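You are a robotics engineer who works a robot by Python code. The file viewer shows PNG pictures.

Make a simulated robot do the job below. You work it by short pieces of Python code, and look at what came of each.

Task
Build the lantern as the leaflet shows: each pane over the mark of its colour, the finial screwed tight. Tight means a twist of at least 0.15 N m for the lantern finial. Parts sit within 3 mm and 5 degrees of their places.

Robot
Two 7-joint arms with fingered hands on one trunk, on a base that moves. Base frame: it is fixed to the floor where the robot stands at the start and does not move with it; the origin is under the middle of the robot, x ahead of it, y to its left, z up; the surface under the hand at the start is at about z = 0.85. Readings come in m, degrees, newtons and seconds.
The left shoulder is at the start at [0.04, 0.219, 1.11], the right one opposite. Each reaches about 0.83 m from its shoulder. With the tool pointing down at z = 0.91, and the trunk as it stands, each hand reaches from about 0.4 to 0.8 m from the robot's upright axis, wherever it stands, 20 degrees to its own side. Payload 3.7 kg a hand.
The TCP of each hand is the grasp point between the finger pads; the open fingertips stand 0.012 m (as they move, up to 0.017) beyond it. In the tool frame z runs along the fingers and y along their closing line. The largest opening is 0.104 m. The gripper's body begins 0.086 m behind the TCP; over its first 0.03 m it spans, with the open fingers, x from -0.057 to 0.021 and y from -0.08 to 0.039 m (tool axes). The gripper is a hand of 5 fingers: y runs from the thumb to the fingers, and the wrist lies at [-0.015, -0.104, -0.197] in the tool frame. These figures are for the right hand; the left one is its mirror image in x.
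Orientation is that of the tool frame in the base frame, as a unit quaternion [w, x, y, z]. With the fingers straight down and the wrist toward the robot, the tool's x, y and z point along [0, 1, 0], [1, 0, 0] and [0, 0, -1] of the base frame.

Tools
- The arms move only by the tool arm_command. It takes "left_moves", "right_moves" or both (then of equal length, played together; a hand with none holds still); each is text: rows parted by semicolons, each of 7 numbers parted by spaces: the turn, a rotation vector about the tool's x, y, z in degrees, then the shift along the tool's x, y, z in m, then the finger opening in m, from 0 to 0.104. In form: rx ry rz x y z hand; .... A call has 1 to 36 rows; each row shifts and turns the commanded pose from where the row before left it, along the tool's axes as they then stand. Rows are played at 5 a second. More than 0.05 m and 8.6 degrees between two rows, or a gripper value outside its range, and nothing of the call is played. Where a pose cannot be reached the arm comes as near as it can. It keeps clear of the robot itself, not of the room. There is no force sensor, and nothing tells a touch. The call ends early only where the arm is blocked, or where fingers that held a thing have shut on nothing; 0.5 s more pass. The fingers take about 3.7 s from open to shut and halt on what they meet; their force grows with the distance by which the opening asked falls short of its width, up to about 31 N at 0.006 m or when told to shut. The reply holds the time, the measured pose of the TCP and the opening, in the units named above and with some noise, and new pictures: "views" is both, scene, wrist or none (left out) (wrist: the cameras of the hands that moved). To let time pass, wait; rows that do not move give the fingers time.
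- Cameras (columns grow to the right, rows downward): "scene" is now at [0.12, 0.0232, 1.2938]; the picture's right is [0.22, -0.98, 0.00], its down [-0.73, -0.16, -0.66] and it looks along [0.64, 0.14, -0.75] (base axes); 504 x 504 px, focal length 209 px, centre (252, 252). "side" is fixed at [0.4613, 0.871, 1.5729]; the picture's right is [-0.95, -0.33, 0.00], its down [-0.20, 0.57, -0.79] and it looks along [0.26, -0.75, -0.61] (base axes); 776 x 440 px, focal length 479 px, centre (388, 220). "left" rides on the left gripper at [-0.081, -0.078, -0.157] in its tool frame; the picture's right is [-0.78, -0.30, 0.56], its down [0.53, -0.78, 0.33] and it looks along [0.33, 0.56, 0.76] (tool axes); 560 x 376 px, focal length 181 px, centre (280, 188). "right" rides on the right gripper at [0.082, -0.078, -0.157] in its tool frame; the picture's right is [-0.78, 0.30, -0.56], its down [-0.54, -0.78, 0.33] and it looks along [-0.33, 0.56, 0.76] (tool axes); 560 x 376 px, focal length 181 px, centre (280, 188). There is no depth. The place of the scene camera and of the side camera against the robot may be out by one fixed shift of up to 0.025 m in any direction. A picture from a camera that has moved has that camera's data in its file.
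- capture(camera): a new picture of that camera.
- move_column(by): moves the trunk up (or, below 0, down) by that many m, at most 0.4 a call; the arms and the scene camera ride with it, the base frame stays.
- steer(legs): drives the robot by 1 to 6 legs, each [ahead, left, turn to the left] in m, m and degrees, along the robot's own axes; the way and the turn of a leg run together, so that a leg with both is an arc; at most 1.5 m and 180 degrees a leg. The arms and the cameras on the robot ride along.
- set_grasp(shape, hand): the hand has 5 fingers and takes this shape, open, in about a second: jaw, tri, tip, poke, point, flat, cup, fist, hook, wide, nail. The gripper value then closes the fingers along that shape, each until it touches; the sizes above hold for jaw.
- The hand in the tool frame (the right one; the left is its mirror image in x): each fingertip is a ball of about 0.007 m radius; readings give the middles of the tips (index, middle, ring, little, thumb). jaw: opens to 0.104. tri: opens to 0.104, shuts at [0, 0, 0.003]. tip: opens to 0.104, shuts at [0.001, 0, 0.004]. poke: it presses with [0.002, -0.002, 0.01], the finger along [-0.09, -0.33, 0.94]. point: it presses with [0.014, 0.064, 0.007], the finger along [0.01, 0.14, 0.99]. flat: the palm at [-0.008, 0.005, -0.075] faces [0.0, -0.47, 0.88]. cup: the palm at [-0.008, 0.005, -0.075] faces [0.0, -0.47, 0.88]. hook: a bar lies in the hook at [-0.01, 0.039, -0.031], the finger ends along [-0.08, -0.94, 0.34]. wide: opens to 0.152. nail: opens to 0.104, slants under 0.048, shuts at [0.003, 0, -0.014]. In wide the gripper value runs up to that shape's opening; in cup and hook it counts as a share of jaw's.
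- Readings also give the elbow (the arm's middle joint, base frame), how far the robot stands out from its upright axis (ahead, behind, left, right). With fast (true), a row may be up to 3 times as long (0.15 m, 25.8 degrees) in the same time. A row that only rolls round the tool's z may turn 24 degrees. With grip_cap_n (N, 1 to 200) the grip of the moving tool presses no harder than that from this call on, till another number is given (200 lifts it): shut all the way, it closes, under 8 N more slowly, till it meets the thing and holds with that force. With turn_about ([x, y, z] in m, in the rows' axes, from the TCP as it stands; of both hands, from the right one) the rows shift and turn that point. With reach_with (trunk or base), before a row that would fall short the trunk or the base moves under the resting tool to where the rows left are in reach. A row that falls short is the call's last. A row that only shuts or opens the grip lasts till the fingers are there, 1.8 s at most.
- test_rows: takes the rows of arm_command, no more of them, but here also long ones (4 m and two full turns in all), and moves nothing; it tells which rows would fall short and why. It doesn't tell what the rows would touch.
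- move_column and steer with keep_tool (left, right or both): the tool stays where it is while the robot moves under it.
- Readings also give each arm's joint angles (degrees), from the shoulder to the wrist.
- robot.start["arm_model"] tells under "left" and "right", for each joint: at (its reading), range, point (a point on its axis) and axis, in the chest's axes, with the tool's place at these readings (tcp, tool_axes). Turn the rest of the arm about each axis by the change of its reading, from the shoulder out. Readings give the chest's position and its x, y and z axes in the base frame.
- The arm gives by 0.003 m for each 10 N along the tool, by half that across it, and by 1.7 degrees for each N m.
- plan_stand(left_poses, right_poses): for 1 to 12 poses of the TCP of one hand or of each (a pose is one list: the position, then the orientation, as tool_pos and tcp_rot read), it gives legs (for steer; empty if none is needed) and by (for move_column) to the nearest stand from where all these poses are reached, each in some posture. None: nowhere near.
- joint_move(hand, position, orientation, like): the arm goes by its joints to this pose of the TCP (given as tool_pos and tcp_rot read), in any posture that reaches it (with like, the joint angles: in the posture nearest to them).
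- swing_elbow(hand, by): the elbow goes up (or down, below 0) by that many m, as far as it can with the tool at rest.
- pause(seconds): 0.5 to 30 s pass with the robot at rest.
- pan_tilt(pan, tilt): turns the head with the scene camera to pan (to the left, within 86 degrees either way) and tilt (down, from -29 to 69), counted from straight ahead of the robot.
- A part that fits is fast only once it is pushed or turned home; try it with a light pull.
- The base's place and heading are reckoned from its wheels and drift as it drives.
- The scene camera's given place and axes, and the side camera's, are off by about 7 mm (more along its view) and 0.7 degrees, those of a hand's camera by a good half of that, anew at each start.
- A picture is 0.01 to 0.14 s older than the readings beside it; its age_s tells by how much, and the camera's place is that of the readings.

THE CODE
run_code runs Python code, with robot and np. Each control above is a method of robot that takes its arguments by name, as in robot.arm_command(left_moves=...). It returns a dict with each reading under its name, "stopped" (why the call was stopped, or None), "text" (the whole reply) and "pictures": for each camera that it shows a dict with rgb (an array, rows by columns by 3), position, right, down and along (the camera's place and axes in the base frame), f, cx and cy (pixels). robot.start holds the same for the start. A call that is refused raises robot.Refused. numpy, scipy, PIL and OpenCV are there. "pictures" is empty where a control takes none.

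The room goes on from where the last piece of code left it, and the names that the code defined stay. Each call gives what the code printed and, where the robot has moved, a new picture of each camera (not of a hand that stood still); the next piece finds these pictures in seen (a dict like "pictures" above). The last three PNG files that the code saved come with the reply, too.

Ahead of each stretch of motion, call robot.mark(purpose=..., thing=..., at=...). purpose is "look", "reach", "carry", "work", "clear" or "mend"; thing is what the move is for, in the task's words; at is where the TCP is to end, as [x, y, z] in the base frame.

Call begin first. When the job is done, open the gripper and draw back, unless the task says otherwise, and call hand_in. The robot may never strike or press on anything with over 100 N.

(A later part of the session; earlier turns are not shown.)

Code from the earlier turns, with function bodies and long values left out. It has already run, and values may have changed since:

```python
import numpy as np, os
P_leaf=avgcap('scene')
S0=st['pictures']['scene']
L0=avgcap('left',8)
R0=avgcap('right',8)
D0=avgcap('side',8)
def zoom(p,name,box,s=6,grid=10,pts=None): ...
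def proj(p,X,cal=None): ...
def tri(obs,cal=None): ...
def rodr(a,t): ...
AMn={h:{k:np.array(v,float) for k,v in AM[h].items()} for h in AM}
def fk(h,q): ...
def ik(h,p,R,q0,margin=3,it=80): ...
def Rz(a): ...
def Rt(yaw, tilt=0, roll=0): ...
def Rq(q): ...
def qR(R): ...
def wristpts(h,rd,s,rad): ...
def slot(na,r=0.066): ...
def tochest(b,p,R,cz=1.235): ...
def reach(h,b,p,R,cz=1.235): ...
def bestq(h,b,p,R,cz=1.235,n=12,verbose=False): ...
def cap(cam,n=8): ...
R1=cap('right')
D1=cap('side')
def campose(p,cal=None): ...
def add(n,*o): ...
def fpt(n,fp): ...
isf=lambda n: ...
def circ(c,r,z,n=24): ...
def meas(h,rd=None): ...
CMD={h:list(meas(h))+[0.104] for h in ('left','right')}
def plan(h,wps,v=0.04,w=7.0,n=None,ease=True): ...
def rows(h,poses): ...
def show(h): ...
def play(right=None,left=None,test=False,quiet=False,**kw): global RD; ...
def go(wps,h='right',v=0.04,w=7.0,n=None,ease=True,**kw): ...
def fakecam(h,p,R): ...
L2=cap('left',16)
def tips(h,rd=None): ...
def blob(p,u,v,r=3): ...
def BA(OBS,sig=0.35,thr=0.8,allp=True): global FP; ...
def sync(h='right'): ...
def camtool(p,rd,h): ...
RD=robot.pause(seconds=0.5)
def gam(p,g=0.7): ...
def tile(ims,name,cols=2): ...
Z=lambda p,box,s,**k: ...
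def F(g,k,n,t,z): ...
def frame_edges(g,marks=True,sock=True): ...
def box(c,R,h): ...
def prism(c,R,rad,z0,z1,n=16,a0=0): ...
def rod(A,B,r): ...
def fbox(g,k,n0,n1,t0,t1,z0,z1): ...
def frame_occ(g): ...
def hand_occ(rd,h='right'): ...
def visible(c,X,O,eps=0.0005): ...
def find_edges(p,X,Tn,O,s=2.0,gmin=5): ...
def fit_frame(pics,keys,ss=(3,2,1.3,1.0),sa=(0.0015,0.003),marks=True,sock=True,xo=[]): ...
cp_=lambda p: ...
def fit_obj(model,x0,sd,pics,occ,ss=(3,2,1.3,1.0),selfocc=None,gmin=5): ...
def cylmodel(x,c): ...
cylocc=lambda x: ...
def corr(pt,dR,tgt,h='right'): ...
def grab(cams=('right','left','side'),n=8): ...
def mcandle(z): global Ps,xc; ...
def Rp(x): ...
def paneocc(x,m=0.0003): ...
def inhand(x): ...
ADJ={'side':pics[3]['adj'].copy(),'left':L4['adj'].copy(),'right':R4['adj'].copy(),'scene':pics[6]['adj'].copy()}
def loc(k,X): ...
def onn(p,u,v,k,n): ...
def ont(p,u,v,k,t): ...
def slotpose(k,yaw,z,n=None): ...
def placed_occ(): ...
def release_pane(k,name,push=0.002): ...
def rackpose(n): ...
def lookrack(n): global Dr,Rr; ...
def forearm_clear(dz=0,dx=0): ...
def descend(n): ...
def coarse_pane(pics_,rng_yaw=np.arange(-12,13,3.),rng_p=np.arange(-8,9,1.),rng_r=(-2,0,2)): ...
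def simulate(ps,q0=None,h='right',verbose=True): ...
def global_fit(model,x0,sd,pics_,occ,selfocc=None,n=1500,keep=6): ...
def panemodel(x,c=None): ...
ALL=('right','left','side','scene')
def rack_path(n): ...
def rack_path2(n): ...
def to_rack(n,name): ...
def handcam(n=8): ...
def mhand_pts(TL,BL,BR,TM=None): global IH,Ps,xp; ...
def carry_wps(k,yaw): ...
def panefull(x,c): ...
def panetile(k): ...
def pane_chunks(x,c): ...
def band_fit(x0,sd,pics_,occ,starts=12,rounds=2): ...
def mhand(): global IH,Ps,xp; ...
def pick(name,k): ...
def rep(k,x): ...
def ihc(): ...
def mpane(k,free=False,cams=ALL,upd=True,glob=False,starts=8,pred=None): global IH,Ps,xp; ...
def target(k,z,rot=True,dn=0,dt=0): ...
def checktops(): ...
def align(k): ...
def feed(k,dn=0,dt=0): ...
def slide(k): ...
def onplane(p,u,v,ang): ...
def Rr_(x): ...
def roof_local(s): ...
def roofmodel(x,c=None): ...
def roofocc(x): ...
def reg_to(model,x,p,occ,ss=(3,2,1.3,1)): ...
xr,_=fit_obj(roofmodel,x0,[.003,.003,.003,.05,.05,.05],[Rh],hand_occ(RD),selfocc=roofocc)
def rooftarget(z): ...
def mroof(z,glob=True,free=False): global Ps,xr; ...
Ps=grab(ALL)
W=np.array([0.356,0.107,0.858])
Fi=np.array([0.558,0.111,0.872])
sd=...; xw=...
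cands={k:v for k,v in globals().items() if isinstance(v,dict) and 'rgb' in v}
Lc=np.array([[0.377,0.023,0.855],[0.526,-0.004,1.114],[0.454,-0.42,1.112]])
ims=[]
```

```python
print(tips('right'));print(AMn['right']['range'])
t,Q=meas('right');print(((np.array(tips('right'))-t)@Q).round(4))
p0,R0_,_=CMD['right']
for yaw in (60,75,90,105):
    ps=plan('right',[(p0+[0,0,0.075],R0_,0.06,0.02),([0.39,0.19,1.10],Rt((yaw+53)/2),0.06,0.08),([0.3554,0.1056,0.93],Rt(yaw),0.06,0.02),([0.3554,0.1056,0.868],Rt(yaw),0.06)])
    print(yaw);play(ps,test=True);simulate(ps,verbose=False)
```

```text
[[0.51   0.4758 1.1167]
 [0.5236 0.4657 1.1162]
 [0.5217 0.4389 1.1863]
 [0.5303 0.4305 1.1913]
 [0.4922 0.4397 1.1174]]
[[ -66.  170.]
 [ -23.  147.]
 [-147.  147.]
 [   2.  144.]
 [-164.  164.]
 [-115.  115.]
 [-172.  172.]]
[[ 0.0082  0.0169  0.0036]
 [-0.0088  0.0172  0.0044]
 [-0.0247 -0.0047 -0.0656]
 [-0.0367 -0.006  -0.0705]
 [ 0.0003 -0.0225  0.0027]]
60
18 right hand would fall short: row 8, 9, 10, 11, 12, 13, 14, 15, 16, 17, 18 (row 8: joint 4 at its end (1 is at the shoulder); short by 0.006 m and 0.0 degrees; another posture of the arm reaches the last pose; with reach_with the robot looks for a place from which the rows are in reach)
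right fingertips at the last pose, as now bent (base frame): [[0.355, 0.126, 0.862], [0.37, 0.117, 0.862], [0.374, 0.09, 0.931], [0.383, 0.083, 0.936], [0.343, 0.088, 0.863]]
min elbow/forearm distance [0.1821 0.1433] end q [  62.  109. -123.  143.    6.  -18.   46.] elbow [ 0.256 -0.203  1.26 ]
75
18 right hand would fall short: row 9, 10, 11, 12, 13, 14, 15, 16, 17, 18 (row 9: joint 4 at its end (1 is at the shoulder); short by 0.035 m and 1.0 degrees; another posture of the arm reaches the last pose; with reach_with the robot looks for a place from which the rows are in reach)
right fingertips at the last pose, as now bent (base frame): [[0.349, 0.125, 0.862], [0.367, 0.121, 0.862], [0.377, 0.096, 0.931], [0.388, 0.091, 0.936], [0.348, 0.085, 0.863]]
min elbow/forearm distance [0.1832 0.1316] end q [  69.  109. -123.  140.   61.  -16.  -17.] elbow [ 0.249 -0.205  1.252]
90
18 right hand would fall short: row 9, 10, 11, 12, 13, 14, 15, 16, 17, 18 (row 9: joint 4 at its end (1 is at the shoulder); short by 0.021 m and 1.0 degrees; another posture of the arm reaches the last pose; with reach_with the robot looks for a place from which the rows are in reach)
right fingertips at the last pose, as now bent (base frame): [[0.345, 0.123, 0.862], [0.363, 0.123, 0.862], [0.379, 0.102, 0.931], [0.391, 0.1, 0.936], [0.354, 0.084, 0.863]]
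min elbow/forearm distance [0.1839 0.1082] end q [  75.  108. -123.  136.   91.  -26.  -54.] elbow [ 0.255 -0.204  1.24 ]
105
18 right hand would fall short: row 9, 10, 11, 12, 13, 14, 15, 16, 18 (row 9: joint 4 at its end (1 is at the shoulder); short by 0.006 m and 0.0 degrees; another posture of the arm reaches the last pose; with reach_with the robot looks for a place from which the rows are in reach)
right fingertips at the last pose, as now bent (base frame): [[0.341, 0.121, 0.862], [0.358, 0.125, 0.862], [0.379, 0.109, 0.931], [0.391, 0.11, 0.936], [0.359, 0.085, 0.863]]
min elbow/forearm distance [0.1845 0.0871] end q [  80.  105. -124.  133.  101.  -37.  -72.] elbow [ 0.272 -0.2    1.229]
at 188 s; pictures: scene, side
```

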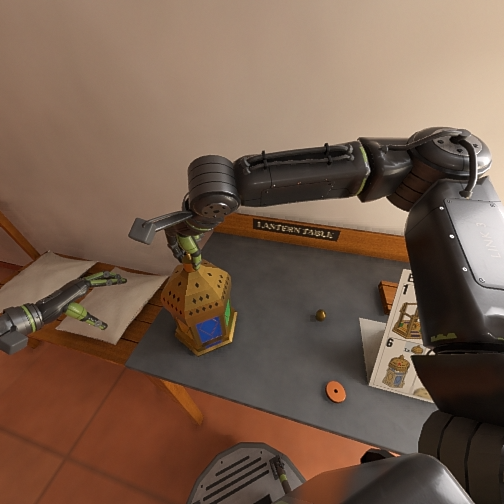

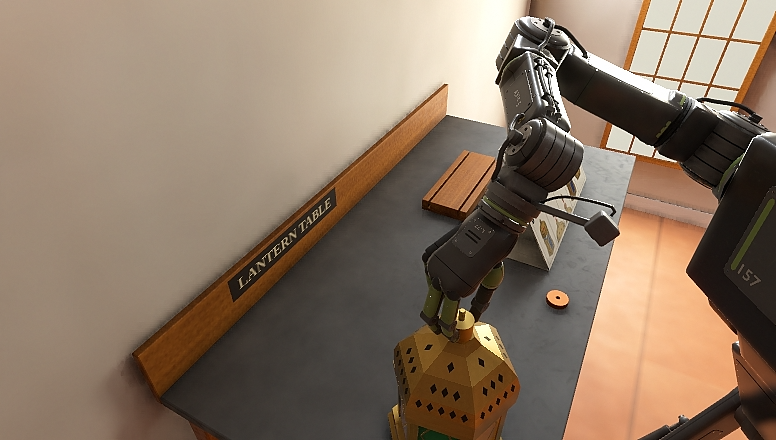

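```python
print(RD['text'])
def sweep(b,p,yaws,q0,h='right',cz=1.229):
    q=np.array(q0,float);out=[];m=AMn[h]
    for y in yaws:
        pc,Rc=tochest(b,p,Rt(y),cz);q,e,pts=ik(h,pc,Rc,q,margin=1);out.append((y,q.round(0),round(e,4),pts[3].round(2)))
    return out
ST=np.array([0.5055,0.4557,1.15]);qn=np.array(RD['right_joint angles'])
for d in (0,0.06,0.11):
    b=(0.060-d*np.cos(np.radians(26.4)),0.2845-d*np.sin(np.radians(26.4)),26.4);print('d',d)
    o=sweep(b,ST,range(50,-100,-10),qn)[::-1]+sweep(b,ST,range(60,230,10),qn)
    for r in o[::2]: print(r)
    for y in (20,40,60,80): print('washer',y,[ (lambda r: None if r is None else (round(r[0]),r[1].round(0)))(bestq('right',b,np.array([0.3554,0.1056,z]),Rt(y),n=5)) for z in (0.868,0.92)])
```

```text
time: 188.1
left_tool_pos: [0.4738, 0.6776, 0.9835]
left_tcp_rot: [0.301, 0.748, 0.591, 0.017]
left_width: 0.1037
left_shape: jaw
left_fingertips: [[-0.0058, 0.0576, 0.0025], [0.011, 0.0586, 0.0039], [0.0287, 0.0603, -0.0002], [0.0434, 0.0569, -0.0189], [-0.0002, -0.0595, 0.0013]]
left_joint angles: [35.1, 48.6, -35.6, 93.7, 98.2, -40.1, -23.5]
left_elbow: [0.0167, 0.7676, 1.0604]
right_tool_pos: [0.5061, 0.4574, 1.1203]
right_tcp_rot: [0.009, 0.322, 0.947, 0.001]
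right_width: 0.0195
right_shape: tri
right_fingertips: [[0.0082, 0.0169, 0.0036], [-0.0088, 0.0172, 0.0044], [-0.0247, -0.0047, -0.0656], [-0.0367, -0.006, -0.0705], [0.0003, -0.0225, 0.0027]]
right_joint angles: [112.8, 34.3, -100.0, 112.1, 76.7, -63.9, 57.8]
right_elbow: [0.4915, 0.0722, 1.3347]
right joints allow a turn about the tool's z of: [160.0, -180.0]
trunk travel left (down, up): [-0.467, 0.004]
robot x, y, heading: [0.0599, 0.2845, 26.4]
stands out: [0.625, 0.291, 0.528, 0.446]
chest position: [0.0602, 0.2875, 1.229]
chest axes: [[0.8961, 0.4439, -0.0023], [-0.4439, 0.8961, -0.0007], [0.0018, 0.0016, 1.0]]
head pan, tilt: [-21.9, 42.1]
d 0
(-90, array([ 123.,  -10., -130.,   56.,  133., -114.,  163.]), np.float64(0.0001), array([ 0.3 , -0.15,  0.16]))
(-70, array([ 121.,   -3., -116.,   67.,  114., -114.,  154.]), np.float64(0.0), array([ 0.31, -0.18,  0.16]))
(-50, array([ 118.,    2., -107.,   79.,  100., -113.,  143.]), np.float64(0.0), array([ 0.32, -0.21,  0.15]))
(-30, array([ 120.,    8., -105.,   90.,   93., -106.,  130.]), np.float64(0.0), array([ 0.32, -0.24,  0.15]))
(-10, array([ 121.,   14., -104.,   99.,   86.,  -97.,  116.]), np.float64(0.0), array([ 0.31, -0.28,  0.16]))
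(10, array([ 120.,   21., -102.,  106.,   80.,  -87.,  100.]), np.float64(0.0), array([ 0.3 , -0.31,  0.15]))
(30, array([ 118.,   27., -101.,  109.,   78.,  -77.,   81.]), np.float64(0.0), array([ 0.3 , -0.35,  0.14]))
(50, array([115.,  33., -98., 109.,  81., -67.,  58.]), np.float64(0.0), array([ 0.29, -0.38,  0.12]))
(70, array([112.,  37., -95., 106.,  92., -60.,  29.]), np.float64(0.0001), array([ 0.29, -0.39,  0.1 ]))
(90, array([107.,  37., -91.,  99., 105., -60.,  -1.]), np.float64(0.0), array([ 0.29, -0.39,  0.08]))
(110, array([102.,  34., -86.,  90., 117., -68., -28.]), np.float64(0.0), array([ 0.31, -0.38,  0.06]))
(130, array([ 99.,  28., -82.,  79., 124., -80., -51.]), np.float64(0.0), array([ 0.32, -0.35,  0.05]))
(150, array([ 98.,  21., -80.,  67., 128., -94., -71.]), np.float64(0.0), array([ 0.34, -0.32,  0.04]))
(170, array([  98.,   13.,  -80.,   56.,  128., -107.,  -90.]), np.float64(0.0), array([ 0.35, -0.27,  0.05]))
(190, array([ 106.,    6., -100.,   46.,  140., -114., -115.]), np.float64(0.0), array([ 0.34, -0.23,  0.08]))
(210, array([ 118.,   -5., -136.,   44.,  163., -114., -147.]), np.float64(0.0063), array([ 0.32, -0.18,  0.14]))
washer 20 [None, None]
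washer 40 [None, None]
washer 60 [(1, array([  71.,  109., -131.,  143.,   11.,  -20.,   40.])), None]
washer 80 [(6, array([ 34., 104., -94., 138.,  50.,  -8.,  -5.])), None]
d 0.06
(-90, array([ 119.,  -18., -146.,   36.,  139., -114.,  147.]), np.float64(0.0143), array([ 0.31, -0.11,  0.13]))
(-70, array([ 117.,  -12., -124.,   44.,  112., -114.,  138.]), np.float64(0.0), array([ 0.32, -0.14,  0.13]))
(-50, array([ 115.,   -3., -108.,   61.,   94., -112.,  130.]), np.float64(0.0), array([ 0.33, -0.19,  0.13]))
(-30, array([ 117.,    4., -107.,   74.,   88., -103.,  119.]), np.float64(0.0), array([ 0.32, -0.22,  0.14]))
(-10, array([ 118.,   11., -106.,   85.,   83.,  -93.,  106.]), np.float64(0.0), array([ 0.32, -0.26,  0.14]))
(10, array([ 118.,   18., -104.,   92.,   79.,  -83.,   91.]), np.float64(0.0), array([ 0.31, -0.3 ,  0.14]))
(30, array([ 116.,   24., -102.,   96.,   79.,  -73.,   71.]), np.float64(0.0), array([ 0.31, -0.33,  0.13]))
(50, array([113.,  29., -99.,  95.,  84., -64.,  47.]), np.float64(0.0001), array([ 0.3 , -0.36,  0.11]))
(70, array([109.,  31., -95.,  91.,  95., -59.,  18.]), np.float64(0.0001), array([ 0.31, -0.37,  0.09]))
(90, array([104.,  30., -89.,  83., 108., -63., -12.]), np.float64(0.0), array([ 0.31, -0.36,  0.07]))
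(110, array([100.,  26., -84.,  71., 118., -73., -38.]), np.float64(0.0001), array([ 0.33, -0.34,  0.05]))
(130, array([ 98.,  19., -81.,  57., 123., -87., -61.]), np.float64(0.0), array([ 0.34, -0.31,  0.05]))
(150, array([  98.,    9.,  -80.,   40.,  125., -102.,  -84.]), np.float64(0.0001), array([ 0.35, -0.25,  0.05]))
(170, array([ 106.,   -5., -126.,   17.,  163., -114., -116.]), np.float64(0.0047), array([ 0.34, -0.18,  0.08]))
(190, array([ 110.,   -5., -132.,   28.,  163., -114., -133.]), np.float64(0.0277), array([ 0.34, -0.18,  0.1 ]))
(210, array([ 115.,   -8., -141.,   34.,  163., -114., -153.]), np.float64(0.0427), array([ 0.33, -0.16,  0.12]))
washer 20 [None, None]
washer 40 [(1, array([ 39.,  95., -97., 143.,  -5., -41.,  82.])), None]
washer 60 [(6, array([  59.,   98., -111.,  138.,   20.,  -22.,   43.])), None]
washer 80 [(12, array([ 48.,  97., -95., 132.,  74., -18., -21.])), (6, array([  84.,  106., -116.,  138.,   85.,  -34.,  -29.]))]
d 0.11
(-90, array([ 110.,  -22., -146.,   20.,  130., -114.,  141.]), np.float64(0.0484), array([ 0.32, -0.09,  0.08]))
(-70, array([ 109.,  -22., -139.,   16.,  117., -114.,  120.]), np.float64(0.0111), array([ 0.32, -0.09,  0.08]))
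(-50, array([ 110.,  -10., -111.,   39.,   89., -110.,  116.]), np.float64(0.0001), array([ 0.33, -0.14,  0.1 ]))
(-30, array([ 114.,   -1., -109.,   58.,   86., -100.,  109.]), np.float64(0.0), array([ 0.33, -0.19,  0.12]))
(-10, array([ 115.,    7., -108.,   71.,   82.,  -90.,   97.]), np.float64(0.0), array([ 0.33, -0.24,  0.13]))
(10, array([ 115.,   14., -106.,   79.,   79.,  -79.,   82.]), np.float64(0.0), array([ 0.32, -0.28,  0.13]))
(30, array([ 113.,   20., -103.,   83.,   80.,  -69.,   63.]), np.float64(0.0001), array([ 0.32, -0.31,  0.12]))
(50, array([110.,  24., -99.,  82.,  86., -62.,  38.]), np.float64(0.0001), array([ 0.32, -0.33,  0.1 ]))
(70, array([106.,  26., -94.,  76.,  98., -60.,   8.]), np.float64(0.0001), array([ 0.32, -0.34,  0.08]))
(90, array([101.,  24., -87.,  66., 110., -66., -21.]), np.float64(0.0001), array([ 0.33, -0.33,  0.06]))
(110, array([ 99.,  17., -82.,  51., 118., -78., -48.]), np.float64(0.0001), array([ 0.34, -0.3 ,  0.05]))
(130, array([ 99.,   5., -80.,  27., 121., -96., -76.]), np.float64(0.0), array([ 0.35, -0.23,  0.05]))
(150, array([ 101.,   -7.,  -79.,    3.,  118., -112., -102.]), np.float64(0.024), array([ 0.35, -0.2 ,  0.06]))
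(170, array([ 101.,   -9.,  -80.,    3.,  116., -114., -118.]), np.float64(0.0521), array([ 0.35, -0.19,  0.06]))
(190, array([ 102.,  -12.,  -88.,    3.,  118., -114., -137.]), np.float64(0.091), array([ 0.35, -0.18,  0.07]))
(210, array([ 104.,  -15., -100.,    3.,  121., -114., -158.]), np.float64(0.1202), array([ 0.34, -0.16,  0.08]))
washer 20 [(2, array([ 44.,  83., -92., 142.,   5., -62.,  92.])), None]
washer 40 [(6, array([  80.,   89., -128.,  138.,   10.,  -41.,   73.])), (0, array([ 107.,   99., -140.,  144.,   30.,  -46.,   53.]))]
washer 60 [(12, array([ 33.,  92., -77., 132.,  33., -24.,  36.])), (6, array([ 58.,  98., -91., 138.,  52., -30.,  23.]))]
washer 80 [(18, array([ 49.,  90., -88., 126.,  82., -23., -25.])), (13, array([  88.,   96., -116.,  131.,   87.,  -34.,  -26.]))]
at 188 s; pictures: none, as the robot has not moved
```

```python
p0,R0_,_=CMD['right']
def washer_path(yaw):
    return [(p0+[0,0,0.07],R0_,0.056,0.025),([0.515,0.31,1.15],Rt(58),0.056,0.06),([0.46,0.225,0.955],Rt(72),0.056,0.05),([0.395,0.165,0.895],Rt(yaw-5),0.056,0.03),([0.3554,0.1075,0.890],Rt(yaw),0.056)]
for yaw in (85,92):
    ps=plan('right',washer_path(yaw))
    print(yaw);play(ps+[(np.array([0.3554,0.1075,0.864]),Rt(yaw),0.056)],test=True);simulate(ps,verbose=True)
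```

```text
85
18 every row is in reach
right fingertips at the last pose, as now bent (base frame): [[0.346, 0.126, 0.858], [0.364, 0.125, 0.858], [0.378, 0.102, 0.927], [0.39, 0.099, 0.932], [0.352, 0.087, 0.859]]
[0.51 0.46 1.13] [114.  34. -99. 111.  79. -65.  56.] [0.49 0.08 1.34] 0.239 0.239 0.0
[0.51 0.46 1.16] [116.  34. -97. 109.  83. -67.  53.] [0.48 0.08 1.35] 0.251 0.251 0.0
[0.51 0.43 1.18] [119.  38. -96. 110.  87. -68.  49.] [0.48 0.05 1.35] 0.249 0.249 0.0
[0.51 0.4  1.17] [118.  45. -96. 115.  87. -67.  46.] [0.47 0.01 1.34] 0.231 0.231 0.0
[0.51 0.36 1.16] [118.  53. -96. 120.  89. -67.  41.] [ 0.46 -0.03  1.32] 0.216 0.216 0.0
[0.51 0.32 1.14] [116.  61. -97. 124.  89. -65.  36.] [ 0.45 -0.06  1.3 ] 0.2 0.2 0.0
[0.51 0.3  1.12] [114.  67. -98. 129.  87. -62.  31.] [ 0.43 -0.09  1.28] 0.185 0.185 0.0
[0.5  0.28 1.08] [ 110.   72. -101.  132.   84.  -58.   27.] [ 0.42 -0.11  1.27] 0.174 0.174 0.0
[0.49 0.27 1.05] [ 106.   77. -104.  135.   80.  -54.   24.] [ 0.41 -0.13  1.25] 0.167 0.165 0.0
[0.48 0.25 1.01] [ 102.   80. -107.  137.   75.  -49.   20.] [ 0.39 -0.14  1.24] 0.165 0.15 0.0
[0.47 0.23 0.98] [  98.   84. -111.  138.   71.  -44.   15.] [ 0.38 -0.15  1.23] 0.167 0.137 0.0
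[0.45 0.22 0.95] [  94.   88. -115.  138.   68.  -39.    9.] [ 0.36 -0.16  1.22] 0.175 0.13 0.0
[0.43 0.19 0.92] [  90.   92. -118.  140.   66.  -35.    2.] [ 0.34 -0.18  1.22] 0.19 0.127 0.0
[0.4  0.17 0.9 ] [  86.   97. -122.  140.   66.  -31.   -7.] [ 0.31 -0.19  1.22] 0.21 0.122 0.0
[0.38 0.14 0.89] [  82.  104. -123.  141.   73.  -29.  -23.] [ 0.27 -0.2   1.23] 0.243 0.119 0.0001
[0.36 0.12 0.89] [  79.  110. -122.  141.   82.  -29.  -38.] [ 0.24 -0.21  1.24] 0.274 0.124 0.0001
[0.36 0.11 0.89] [  78.  113. -122.  141.   87.  -29.  -46.] [ 0.23 -0.21  1.24] 0.289 0.127 0.0
min elbow/forearm distance [0.1649 0.1191] end q [  78.  113. -122.  141.   87.  -29.  -46.] elbow [ 0.228 -0.208  1.243]
92
18 every row is in reach
right fingertips at the last pose, as now bent (base frame): [[0.344, 0.125, 0.858], [0.362, 0.126, 0.858], [0.379, 0.105, 0.927], [0.391, 0.104, 0.932], [0.355, 0.087, 0.859]]
[0.51 0.46 1.13] [114.  34. -99. 111.  79. -65.  56.] [0.49 0.08 1.34] 0.239 0.239 0.0
[0.51 0.46 1.16] [116.  34. -97. 109.  83. -67.  53.] [0.48 0.08 1.35] 0.251 0.251 0.0
[0.51 0.43 1.18] [119.  38. -96. 110.  87. -68.  49.] [0.48 0.05 1.35] 0.249 0.249 0.0
[0.51 0.4  1.17] [118.  45. -96. 115.  87. -67.  46.] [0.47 0.01 1.34] 0.231 0.231 0.0
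[0.51 0.36 1.16] [118.  53. -96. 120.  89. -67.  41.] [ 0.46 -0.03  1.32] 0.216 0.216 0.0
[0.51 0.32 1.14] [116.  61. -97. 124.  89. -65.  36.] [ 0.45 -0.06  1.3 ] 0.2 0.2 0.0
[0.51 0.3  1.12] [114.  67. -98. 129.  87. -62.  31.] [ 0.43 -0.09  1.28] 0.185 0.185 0.0
[0.5  0.28 1.08] [ 110.   72. -101.  132.   84.  -58.   27.] [ 0.42 -0.11  1.27] 0.174 0.174 0.0
[0.49 0.27 1.05] [ 106.   77. -104.  135.   80.  -54.   24.] [ 0.41 -0.13  1.25] 0.167 0.165 0.0
[0.48 0.25 1.01] [ 102.   80. -107.  137.   75.  -49.   20.] [ 0.39 -0.14  1.24] 0.165 0.15 0.0
[0.47 0.23 0.98] [  98.   84. -111.  138.   71.  -44.   15.] [ 0.38 -0.15  1.23] 0.167 0.137 0.0
[0.45 0.22 0.95] [  94.   88. -115.  138.   69.  -39.    7.] [ 0.36 -0.16  1.22] 0.175 0.129 0.0
[0.43 0.19 0.92] [  90.   92. -118.  138.   72.  -35.   -6.] [ 0.34 -0.17  1.22] 0.188 0.122 0.0
[0.4  0.17 0.9 ] [  87.   96. -121.  138.   76.  -32.  -20.] [ 0.32 -0.19  1.22] 0.205 0.114 0.0001
[0.38 0.14 0.89] [  84.  103. -123.  139.   84.  -32.  -37.] [ 0.28 -0.2   1.22] 0.236 0.109 0.0001
[0.36 0.12 0.89] [  82.  109. -123.  139.   90.  -33.  -50.] [ 0.25 -0.21  1.23] 0.266 0.114 0.0
[0.36 0.11 0.89] [  82.  112. -123.  139.   93.  -34.  -56.] [ 0.23 -0.21  1.23] 0.28 0.117 0.0
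min elbow/forearm distance [0.1649 0.1092] end q [  82.  112. -123.  139.   93.  -34.  -56.] elbow [ 0.233 -0.208  1.234]
at 188 s; pictures: scene, side
```

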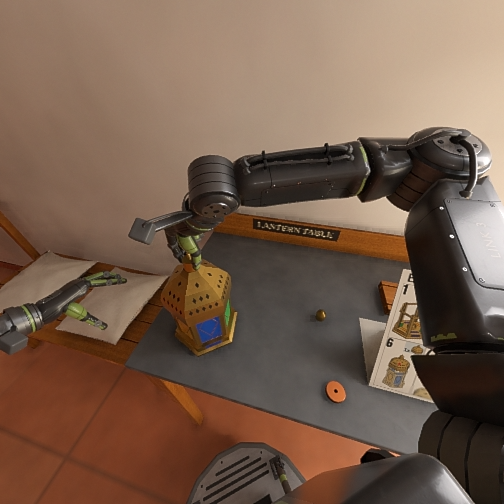

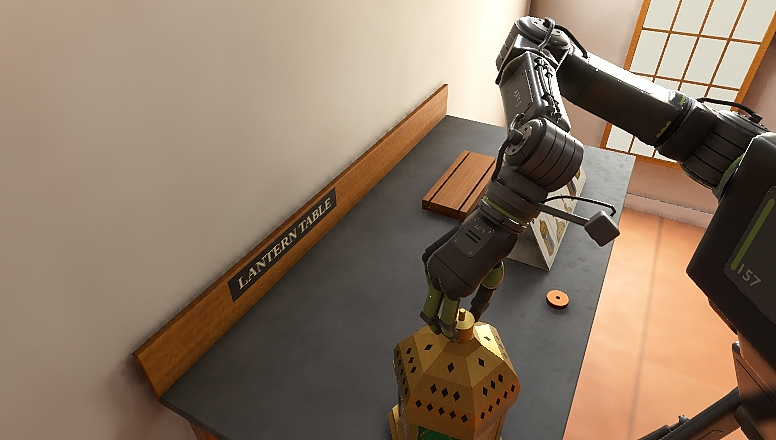

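```python
p0,R0_,_=CMD['right']
robot.mark(purpose='clear',thing='roof',at=[float(v) for v in p0+[0,0,0.07]])
play([(p0,R0_,0.056)])
Rs_=handcam();print(RD['right_fingertips'])
mroof(1.002,glob=False)
tile([Z(Rs_,(255,195,315,255),10,grid=0),Z(Ps[2],(440,295,490,345),12,grid=0)],'b.png')
```

```text
right t 189.6 pos [0.5058 0.4573 1.1182] err mm [-2.2  0.3 -0.5] rot err [ 0.11  0.3  -0.17] w 0.0559 q [112.6, 34.3, -100.2, 112.2, 76.5, -63.8, 57.9] elbow [0.4891, 0.0738, 1.332] chest z 1.2289
[[0.0074, 0.0349, 0.0038], [-0.0094, 0.0344, 0.004], [-0.0252, -0.0067, -0.056], [-0.0357, -0.0075, -0.0624], [0.0003, -0.0362, 0.0029]]
left 106 med 0.18 adj [-1.8  0.2  0.7] [-0.09 -0.02  0.01]
scene 154 med 0.28 adj [ 0.6 -0.2 -0.3] [-0.05 -0.02 -0.01]
[('left', 253, 0.19)]
left off [-1.2  0.2  0. ] yaw,tilt [-0.23 -0.07  0.22] sd [0.11 0.18 0.06]
[('side', 333, 0.1)]
side off [-0.9  0.5  0.4] yaw,tilt [-0.07  0.    0.  ] sd [0.08 0.23 0.27]
[('left', 253, 0.2), ('side', 340, 0.1), ('scene', 323, 0.1)]
all off [-1.1  0.2  0.1] yaw,tilt [-0.18 -0.09  0.14] sd [0.04 0.05 0.04]
at 190 s; pictures: scene, right, side, a.png, b.png
```

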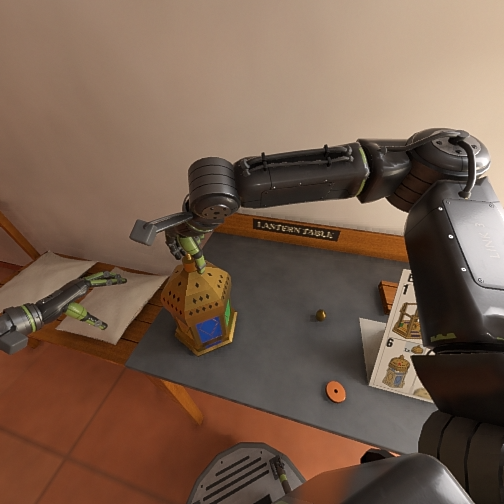

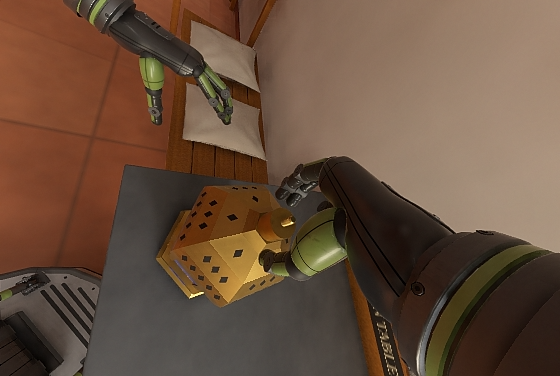

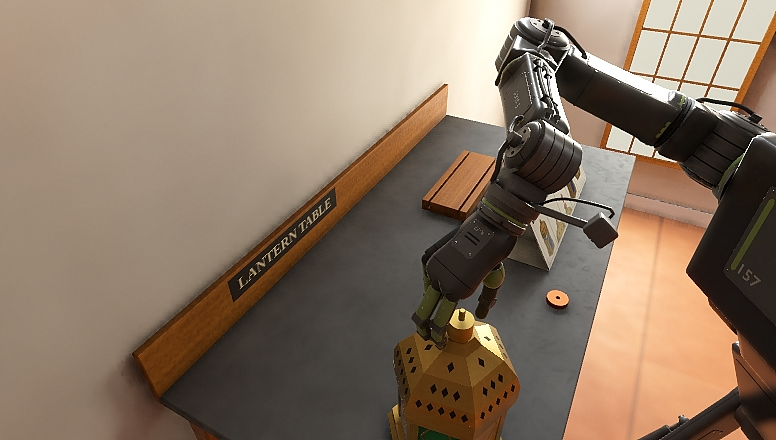

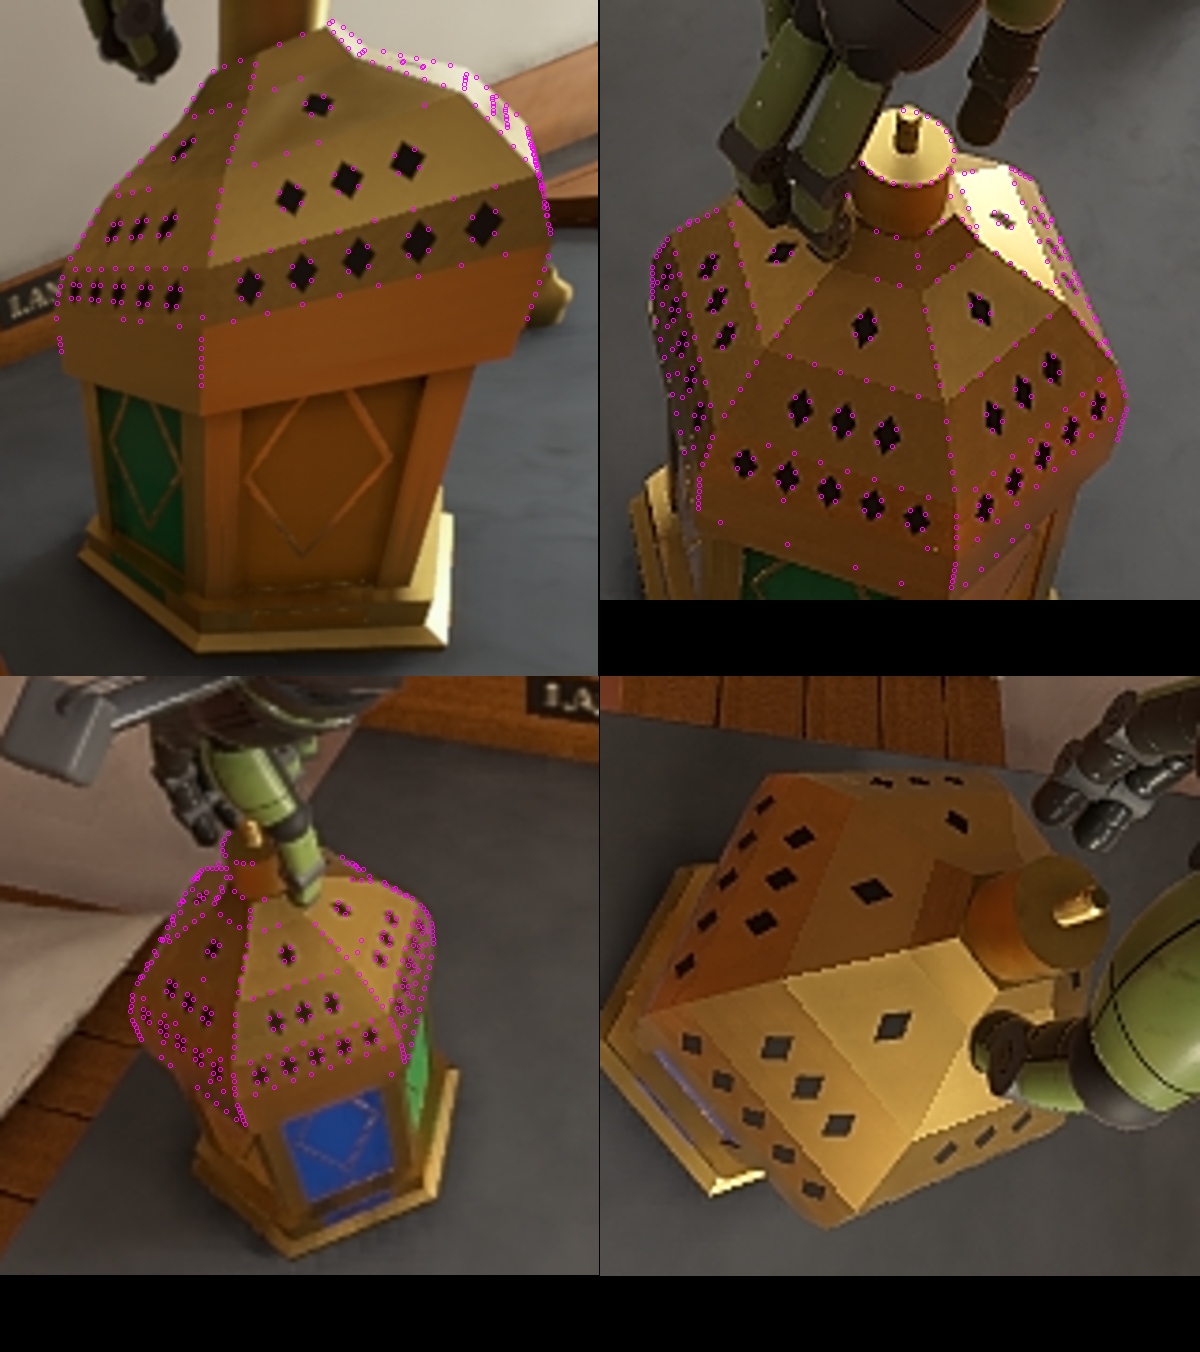

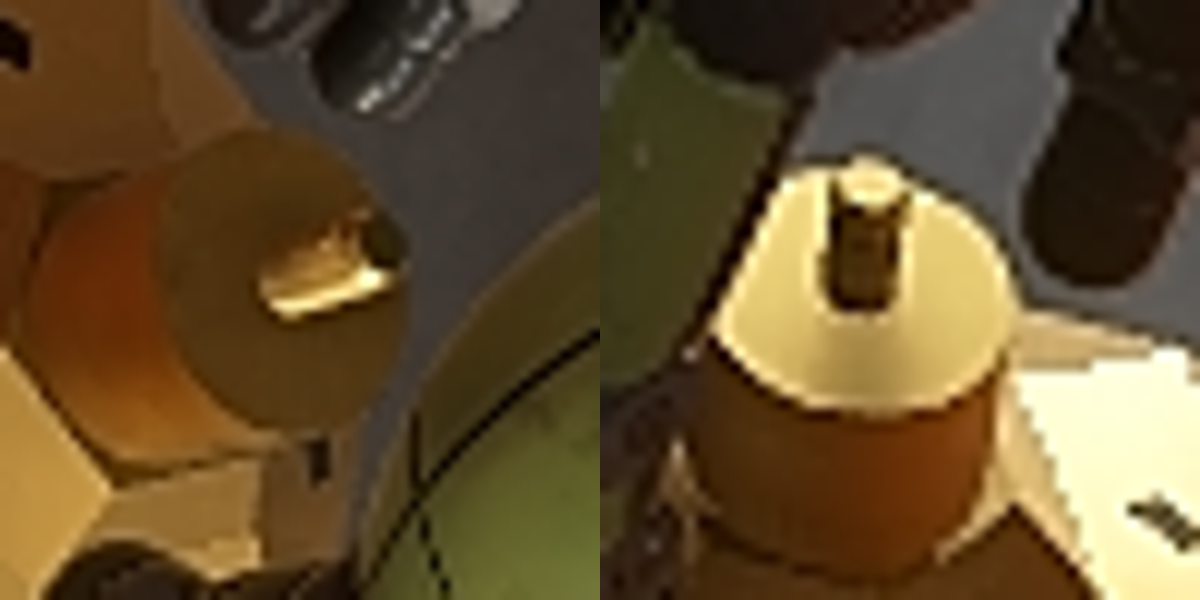

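```python
xroof=xr.copy();Proof=Ps
robot.mark(purpose='reach',thing='washer',at=[0.3554,0.1075,0.864])
go(washer_path(90))
Rw=handcam();Ps=grab(ALL)
print(RD['right_fingertips'])
```

```text
right t 194.1 pos [0.355  0.1089 0.8873] err mm [-0.4  1.4 -2.7] rot err [ 0.11 -0.   -0.11] w 0.0557 q [81.1, 111.7, -123.8, 139.1, 90.5, -32.1, -52.2] elbow [0.2331, -0.2083, 1.2348] chest z 1.2317
[[0.0074, 0.0349, 0.0038], [-0.0094, 0.0344, 0.004], [-0.0252, -0.0067, -0.056], [-0.0357, -0.0075, -0.0624], [0.0003, -0.0362, 0.0029]]
at 194 s; pictures: scene, right, side
```

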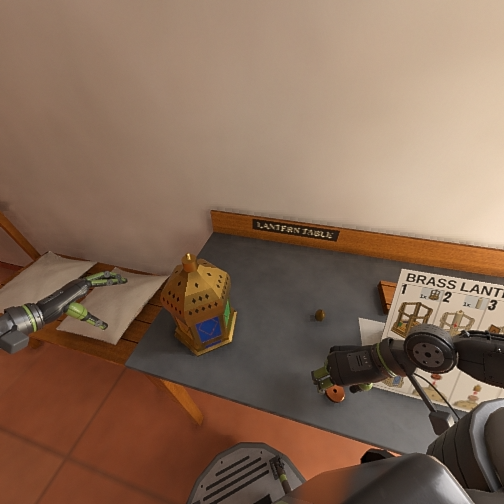

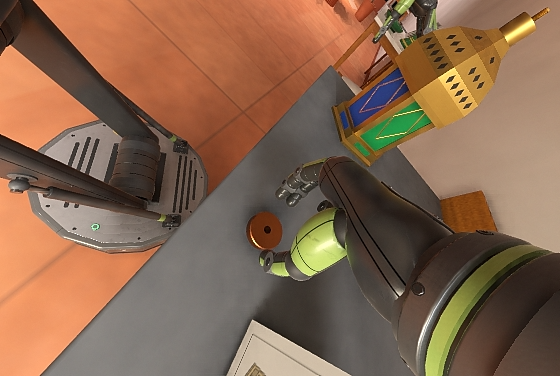

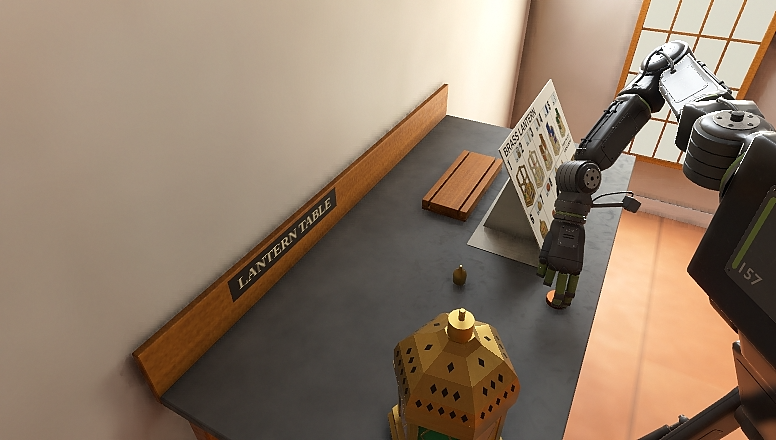

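```python
O=hand_occ(RD)
x1,sd=fit_obj(cylmodel,[xw[0],xw[1],0.851,0,0,0.0213,0.010],[.003,.003,.0001,1e-4,1e-4,.002,.002],[Rw],O,ss=(3,2,1.3,1),selfocc=cylocc);print(x1,sd)
t,Q=meas('right');print('washer bottom in tool frame',(x1[:3]-t)@Q)
Rw2=dict(Rw);Rw2['adj']=Rw['adj'].copy();reg_to(roofmodel,xroof,Rw2,O+roofocc(xroof));print(Rw2['adj']-Rw['adj'])
x2,sd=fit_obj(cylmodel,x1,[.003,.003,.0001,1e-4,1e-4,.002,.002],[Rw2],O,ss=(3,2,1.3,1),selfocc=cylocc);print(x2,sd)
xs,sd=fit_obj(cylmodel,[xroof[0],xroof[1],1.127,0,0,0.0037,0.016],[.002,.002,.0003,1e-4,1e-4,.001,.003],[Rw2,Ps[2]],[],ss=(2,1.3,1),selfocc=cylocc);print('stud',xs,sd)
xk,sd=fit_obj(cylmodel,[xroof[0],xroof[1],1.1025,0,0,0.016,0.0246],[.002,.002,.002,1e-4,1e-4,.001,.003],[dict(Rw2),dict(Ps[2]),dict(Ps[3])],cylocc(xs),ss=(2,1.3,1),selfocc=cylocc);print('knob',xk,sd)
tile([Z(Rw,(235,200,295,260),10,pts=Rw['oe'],grid=10),Z(Rw2,(490,0,560,70),8.5,pts=Rw2['oe'],grid=0),Z(Ps[2],(440,295,490,345),12,pts=Ps[2]['oe'],grid=0),Z(Rw2,(525,0,560,35),17,grid=0)],'a.png')
```

```text
[('right', 57, 0.1)]
[ 0.3561  0.1073  0.851   0.     -0.      0.0217  0.0098] [0.0002 0.0001 0.0001 0.0001 0.0001 0.0001 0.0004]
washer bottom in tool frame [-0.0011 -0.0017  0.0363]
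[-0.0004 -0.0001 -0.0007 -0.0008 -0.0017  0.0007]
[('right', 57, 0.09)]
[ 0.3554  0.1066  0.851   0.     -0.      0.0218  0.0098] [0.0002 0.0001 0.0001 0.0001 0.0001 0.0001 0.0004]
[('right', 80, 0.11), ('side', 99, 0.23)]
stud [ 0.5055  0.4556  1.1274 -0.     -0.      0.0037  0.0155] [0.     0.0001 0.0001 0.0001 0.0001 0.     0.0002]
[('right', 85, 0.19), ('side', 93, 0.19), ('scene', 94, 0.2)]
knob [ 0.5055  0.4557  1.1025 -0.     -0.      0.0159  0.0247] [0.     0.0001 0.0001 0.0001 0.0001 0.     0.0001]
at 194 s; pictures: a.png
```

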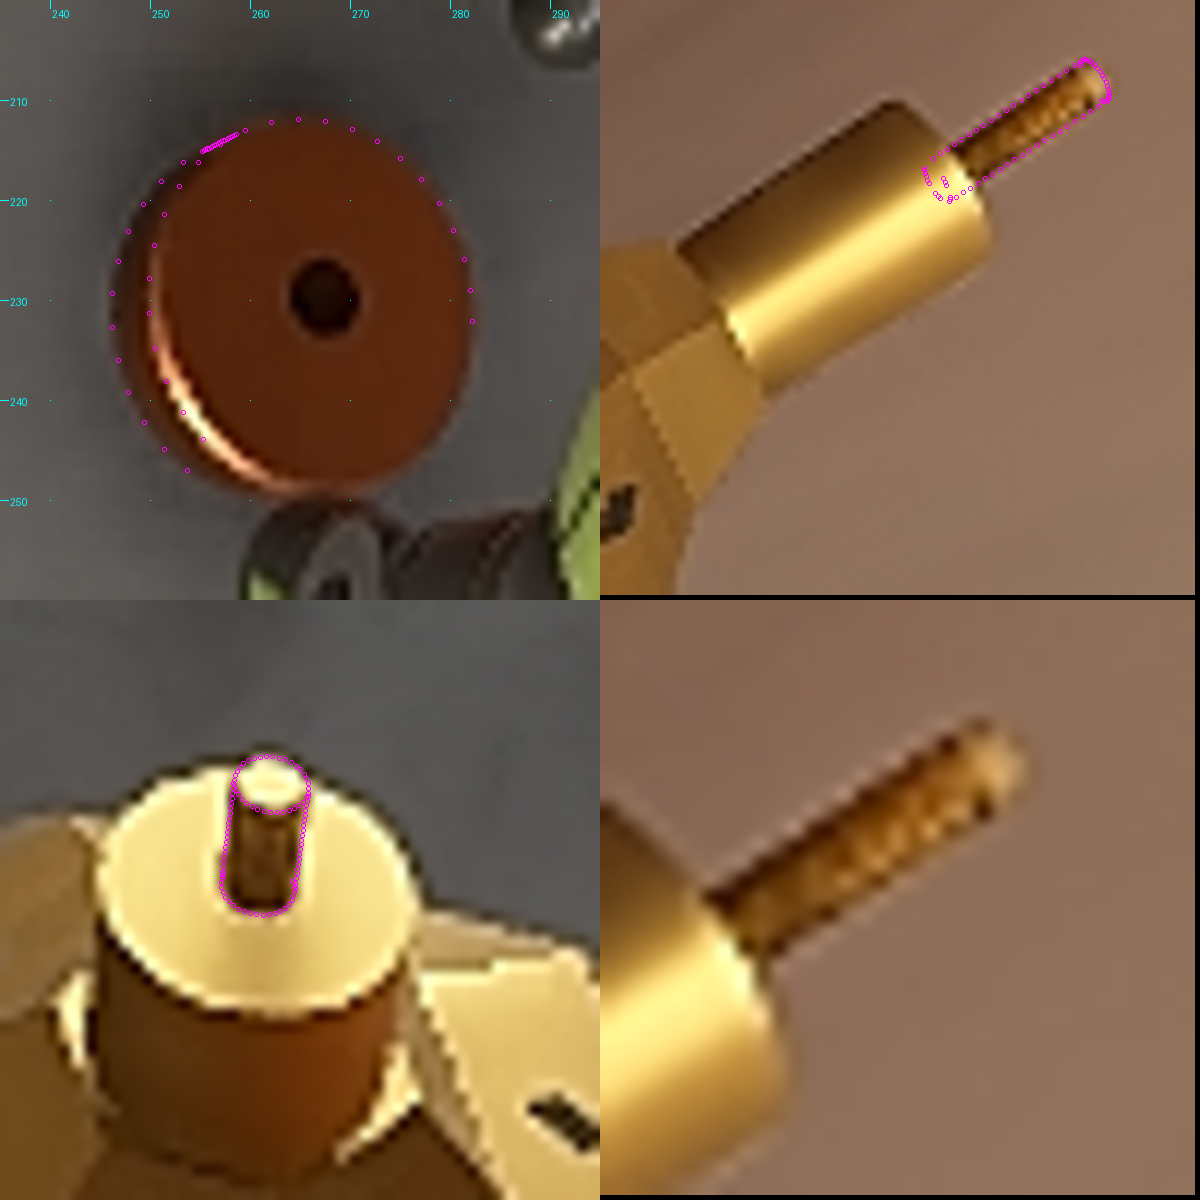

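```python
STUD=xs.copy();KNOB=xk.copy()
p0,R0_,_=CMD['right']
go([(p0+[0,0,-0.0250],R0_,0.056)],v=0.008)
Rw=handcam();O=hand_occ(RD);print(RD['right_fingertips'])
x1,sd=fit_obj(cylmodel,[x1[0],x1[1],0.851,0,0,0.0217,0.010],[.003,.003,.0001,1e-4,1e-4,.002,.002],[Rw],O,ss=(3,2,1.3,1),selfocc=cylocc);print(x1,sd)
t,Q=meas('right');print('washer bottom in tool frame',(x1[:3]-t)@Q)
Ps=grab(ALL)
tile([Z(Rw,(235,175,335,275),6,pts=Rw['oe'],grid=0),Z(Ps[2],(525,265,595,335),8.5,grid=0),Z(Ps[3],(305,360,375,430),8.5,grid=0)],'a.png')
```

```text
right t 195.7 pos [0.3545 0.1082 0.8626] err mm [-0.9  0.7 -2.4] rot err [ 0.11 -0.   -0.11] w 0.0557 q [76.4, 106.7, -125.6, 136.0, 88.4, -24.8, -52.0] elbow [0.2603, -0.2021, 1.2355] chest z 1.2313
[[0.0074, 0.0349, 0.0038], [-0.0094, 0.0344, 0.004], [-0.0252, -0.0067, -0.056], [-0.0357, -0.0075, -0.0624], [0.0003, -0.0362, 0.0029]]
[('right', 55, 0.1)]
[ 0.3542  0.1071  0.851  -0.      0.      0.0208  0.0118] [0.0002 0.0002 0.0001 0.0001 0.0001 0.0001 0.0004]
washer bottom in tool frame [ 0.0003 -0.0012  0.0116]
at 196 s; pictures: scene, right, side, a.png
```

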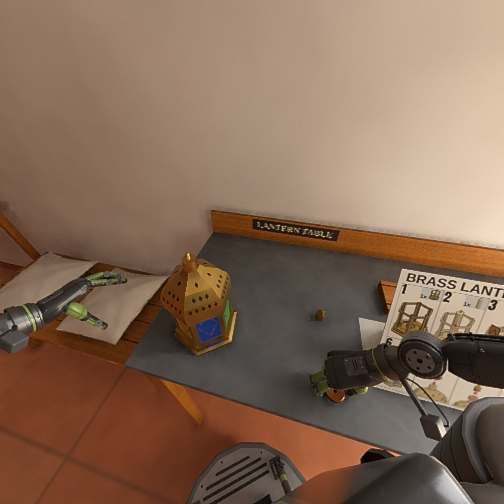

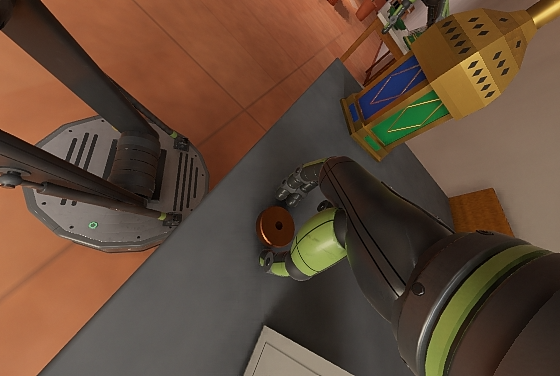

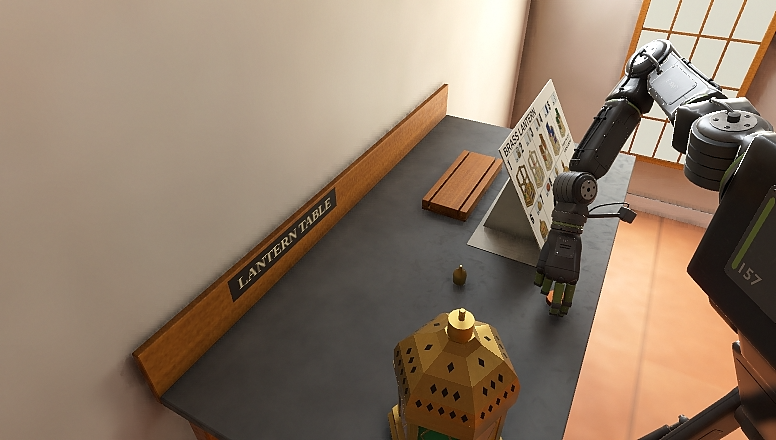

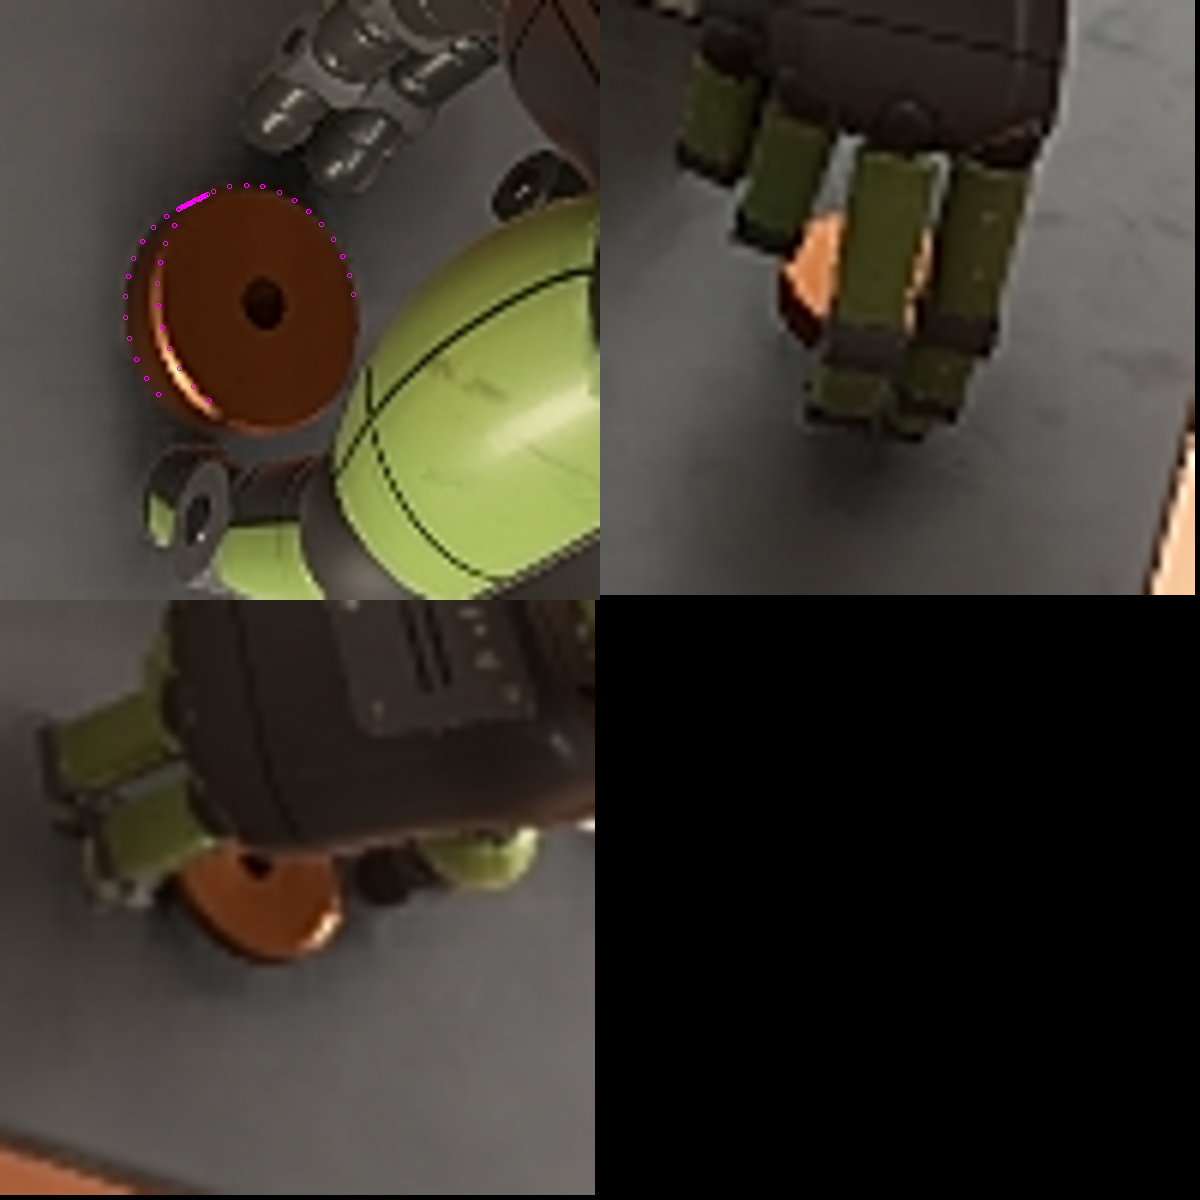

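```python
p0,R0_,_=CMD['right'];p1=p0+[0,0,-0.0015]
play([(p1,R0_,0.056),(p1,R0_,0.03)],grip_cap_n=10)
Rw3=handcam();O=hand_occ(RD);print(RD['right_fingertips'])
Ps=grab(ALL)
tile([Z(Rw3,(235,175,335,275),6,grid=0),Z(Ps[2],(525,265,595,335),8.5,grid=0),Z(Ps[3],(305,360,375,430),8.5,grid=0)],'a.png')
```

```text
right t 196.9 pos [0.3551 0.1092 0.8619] err mm [-0.3  1.7 -1.6] rot err [ 0.11 -0.   -0.11] w 0.0404 q [76.3, 106.5, -125.8, 135.9, 88.4, -24.5, -52.0] elbow [0.2605, -0.2035, 1.238] chest z 1.2313
[[0.0085, 0.0265, 0.0043], [-0.0092, 0.0272, 0.0028], [-0.0243, -0.0073, -0.0602], [-0.0358, -0.0076, -0.0662], [-0.0001, -0.0257, 0.0016]]
at 197 s; pictures: scene, right, side, a.png
```

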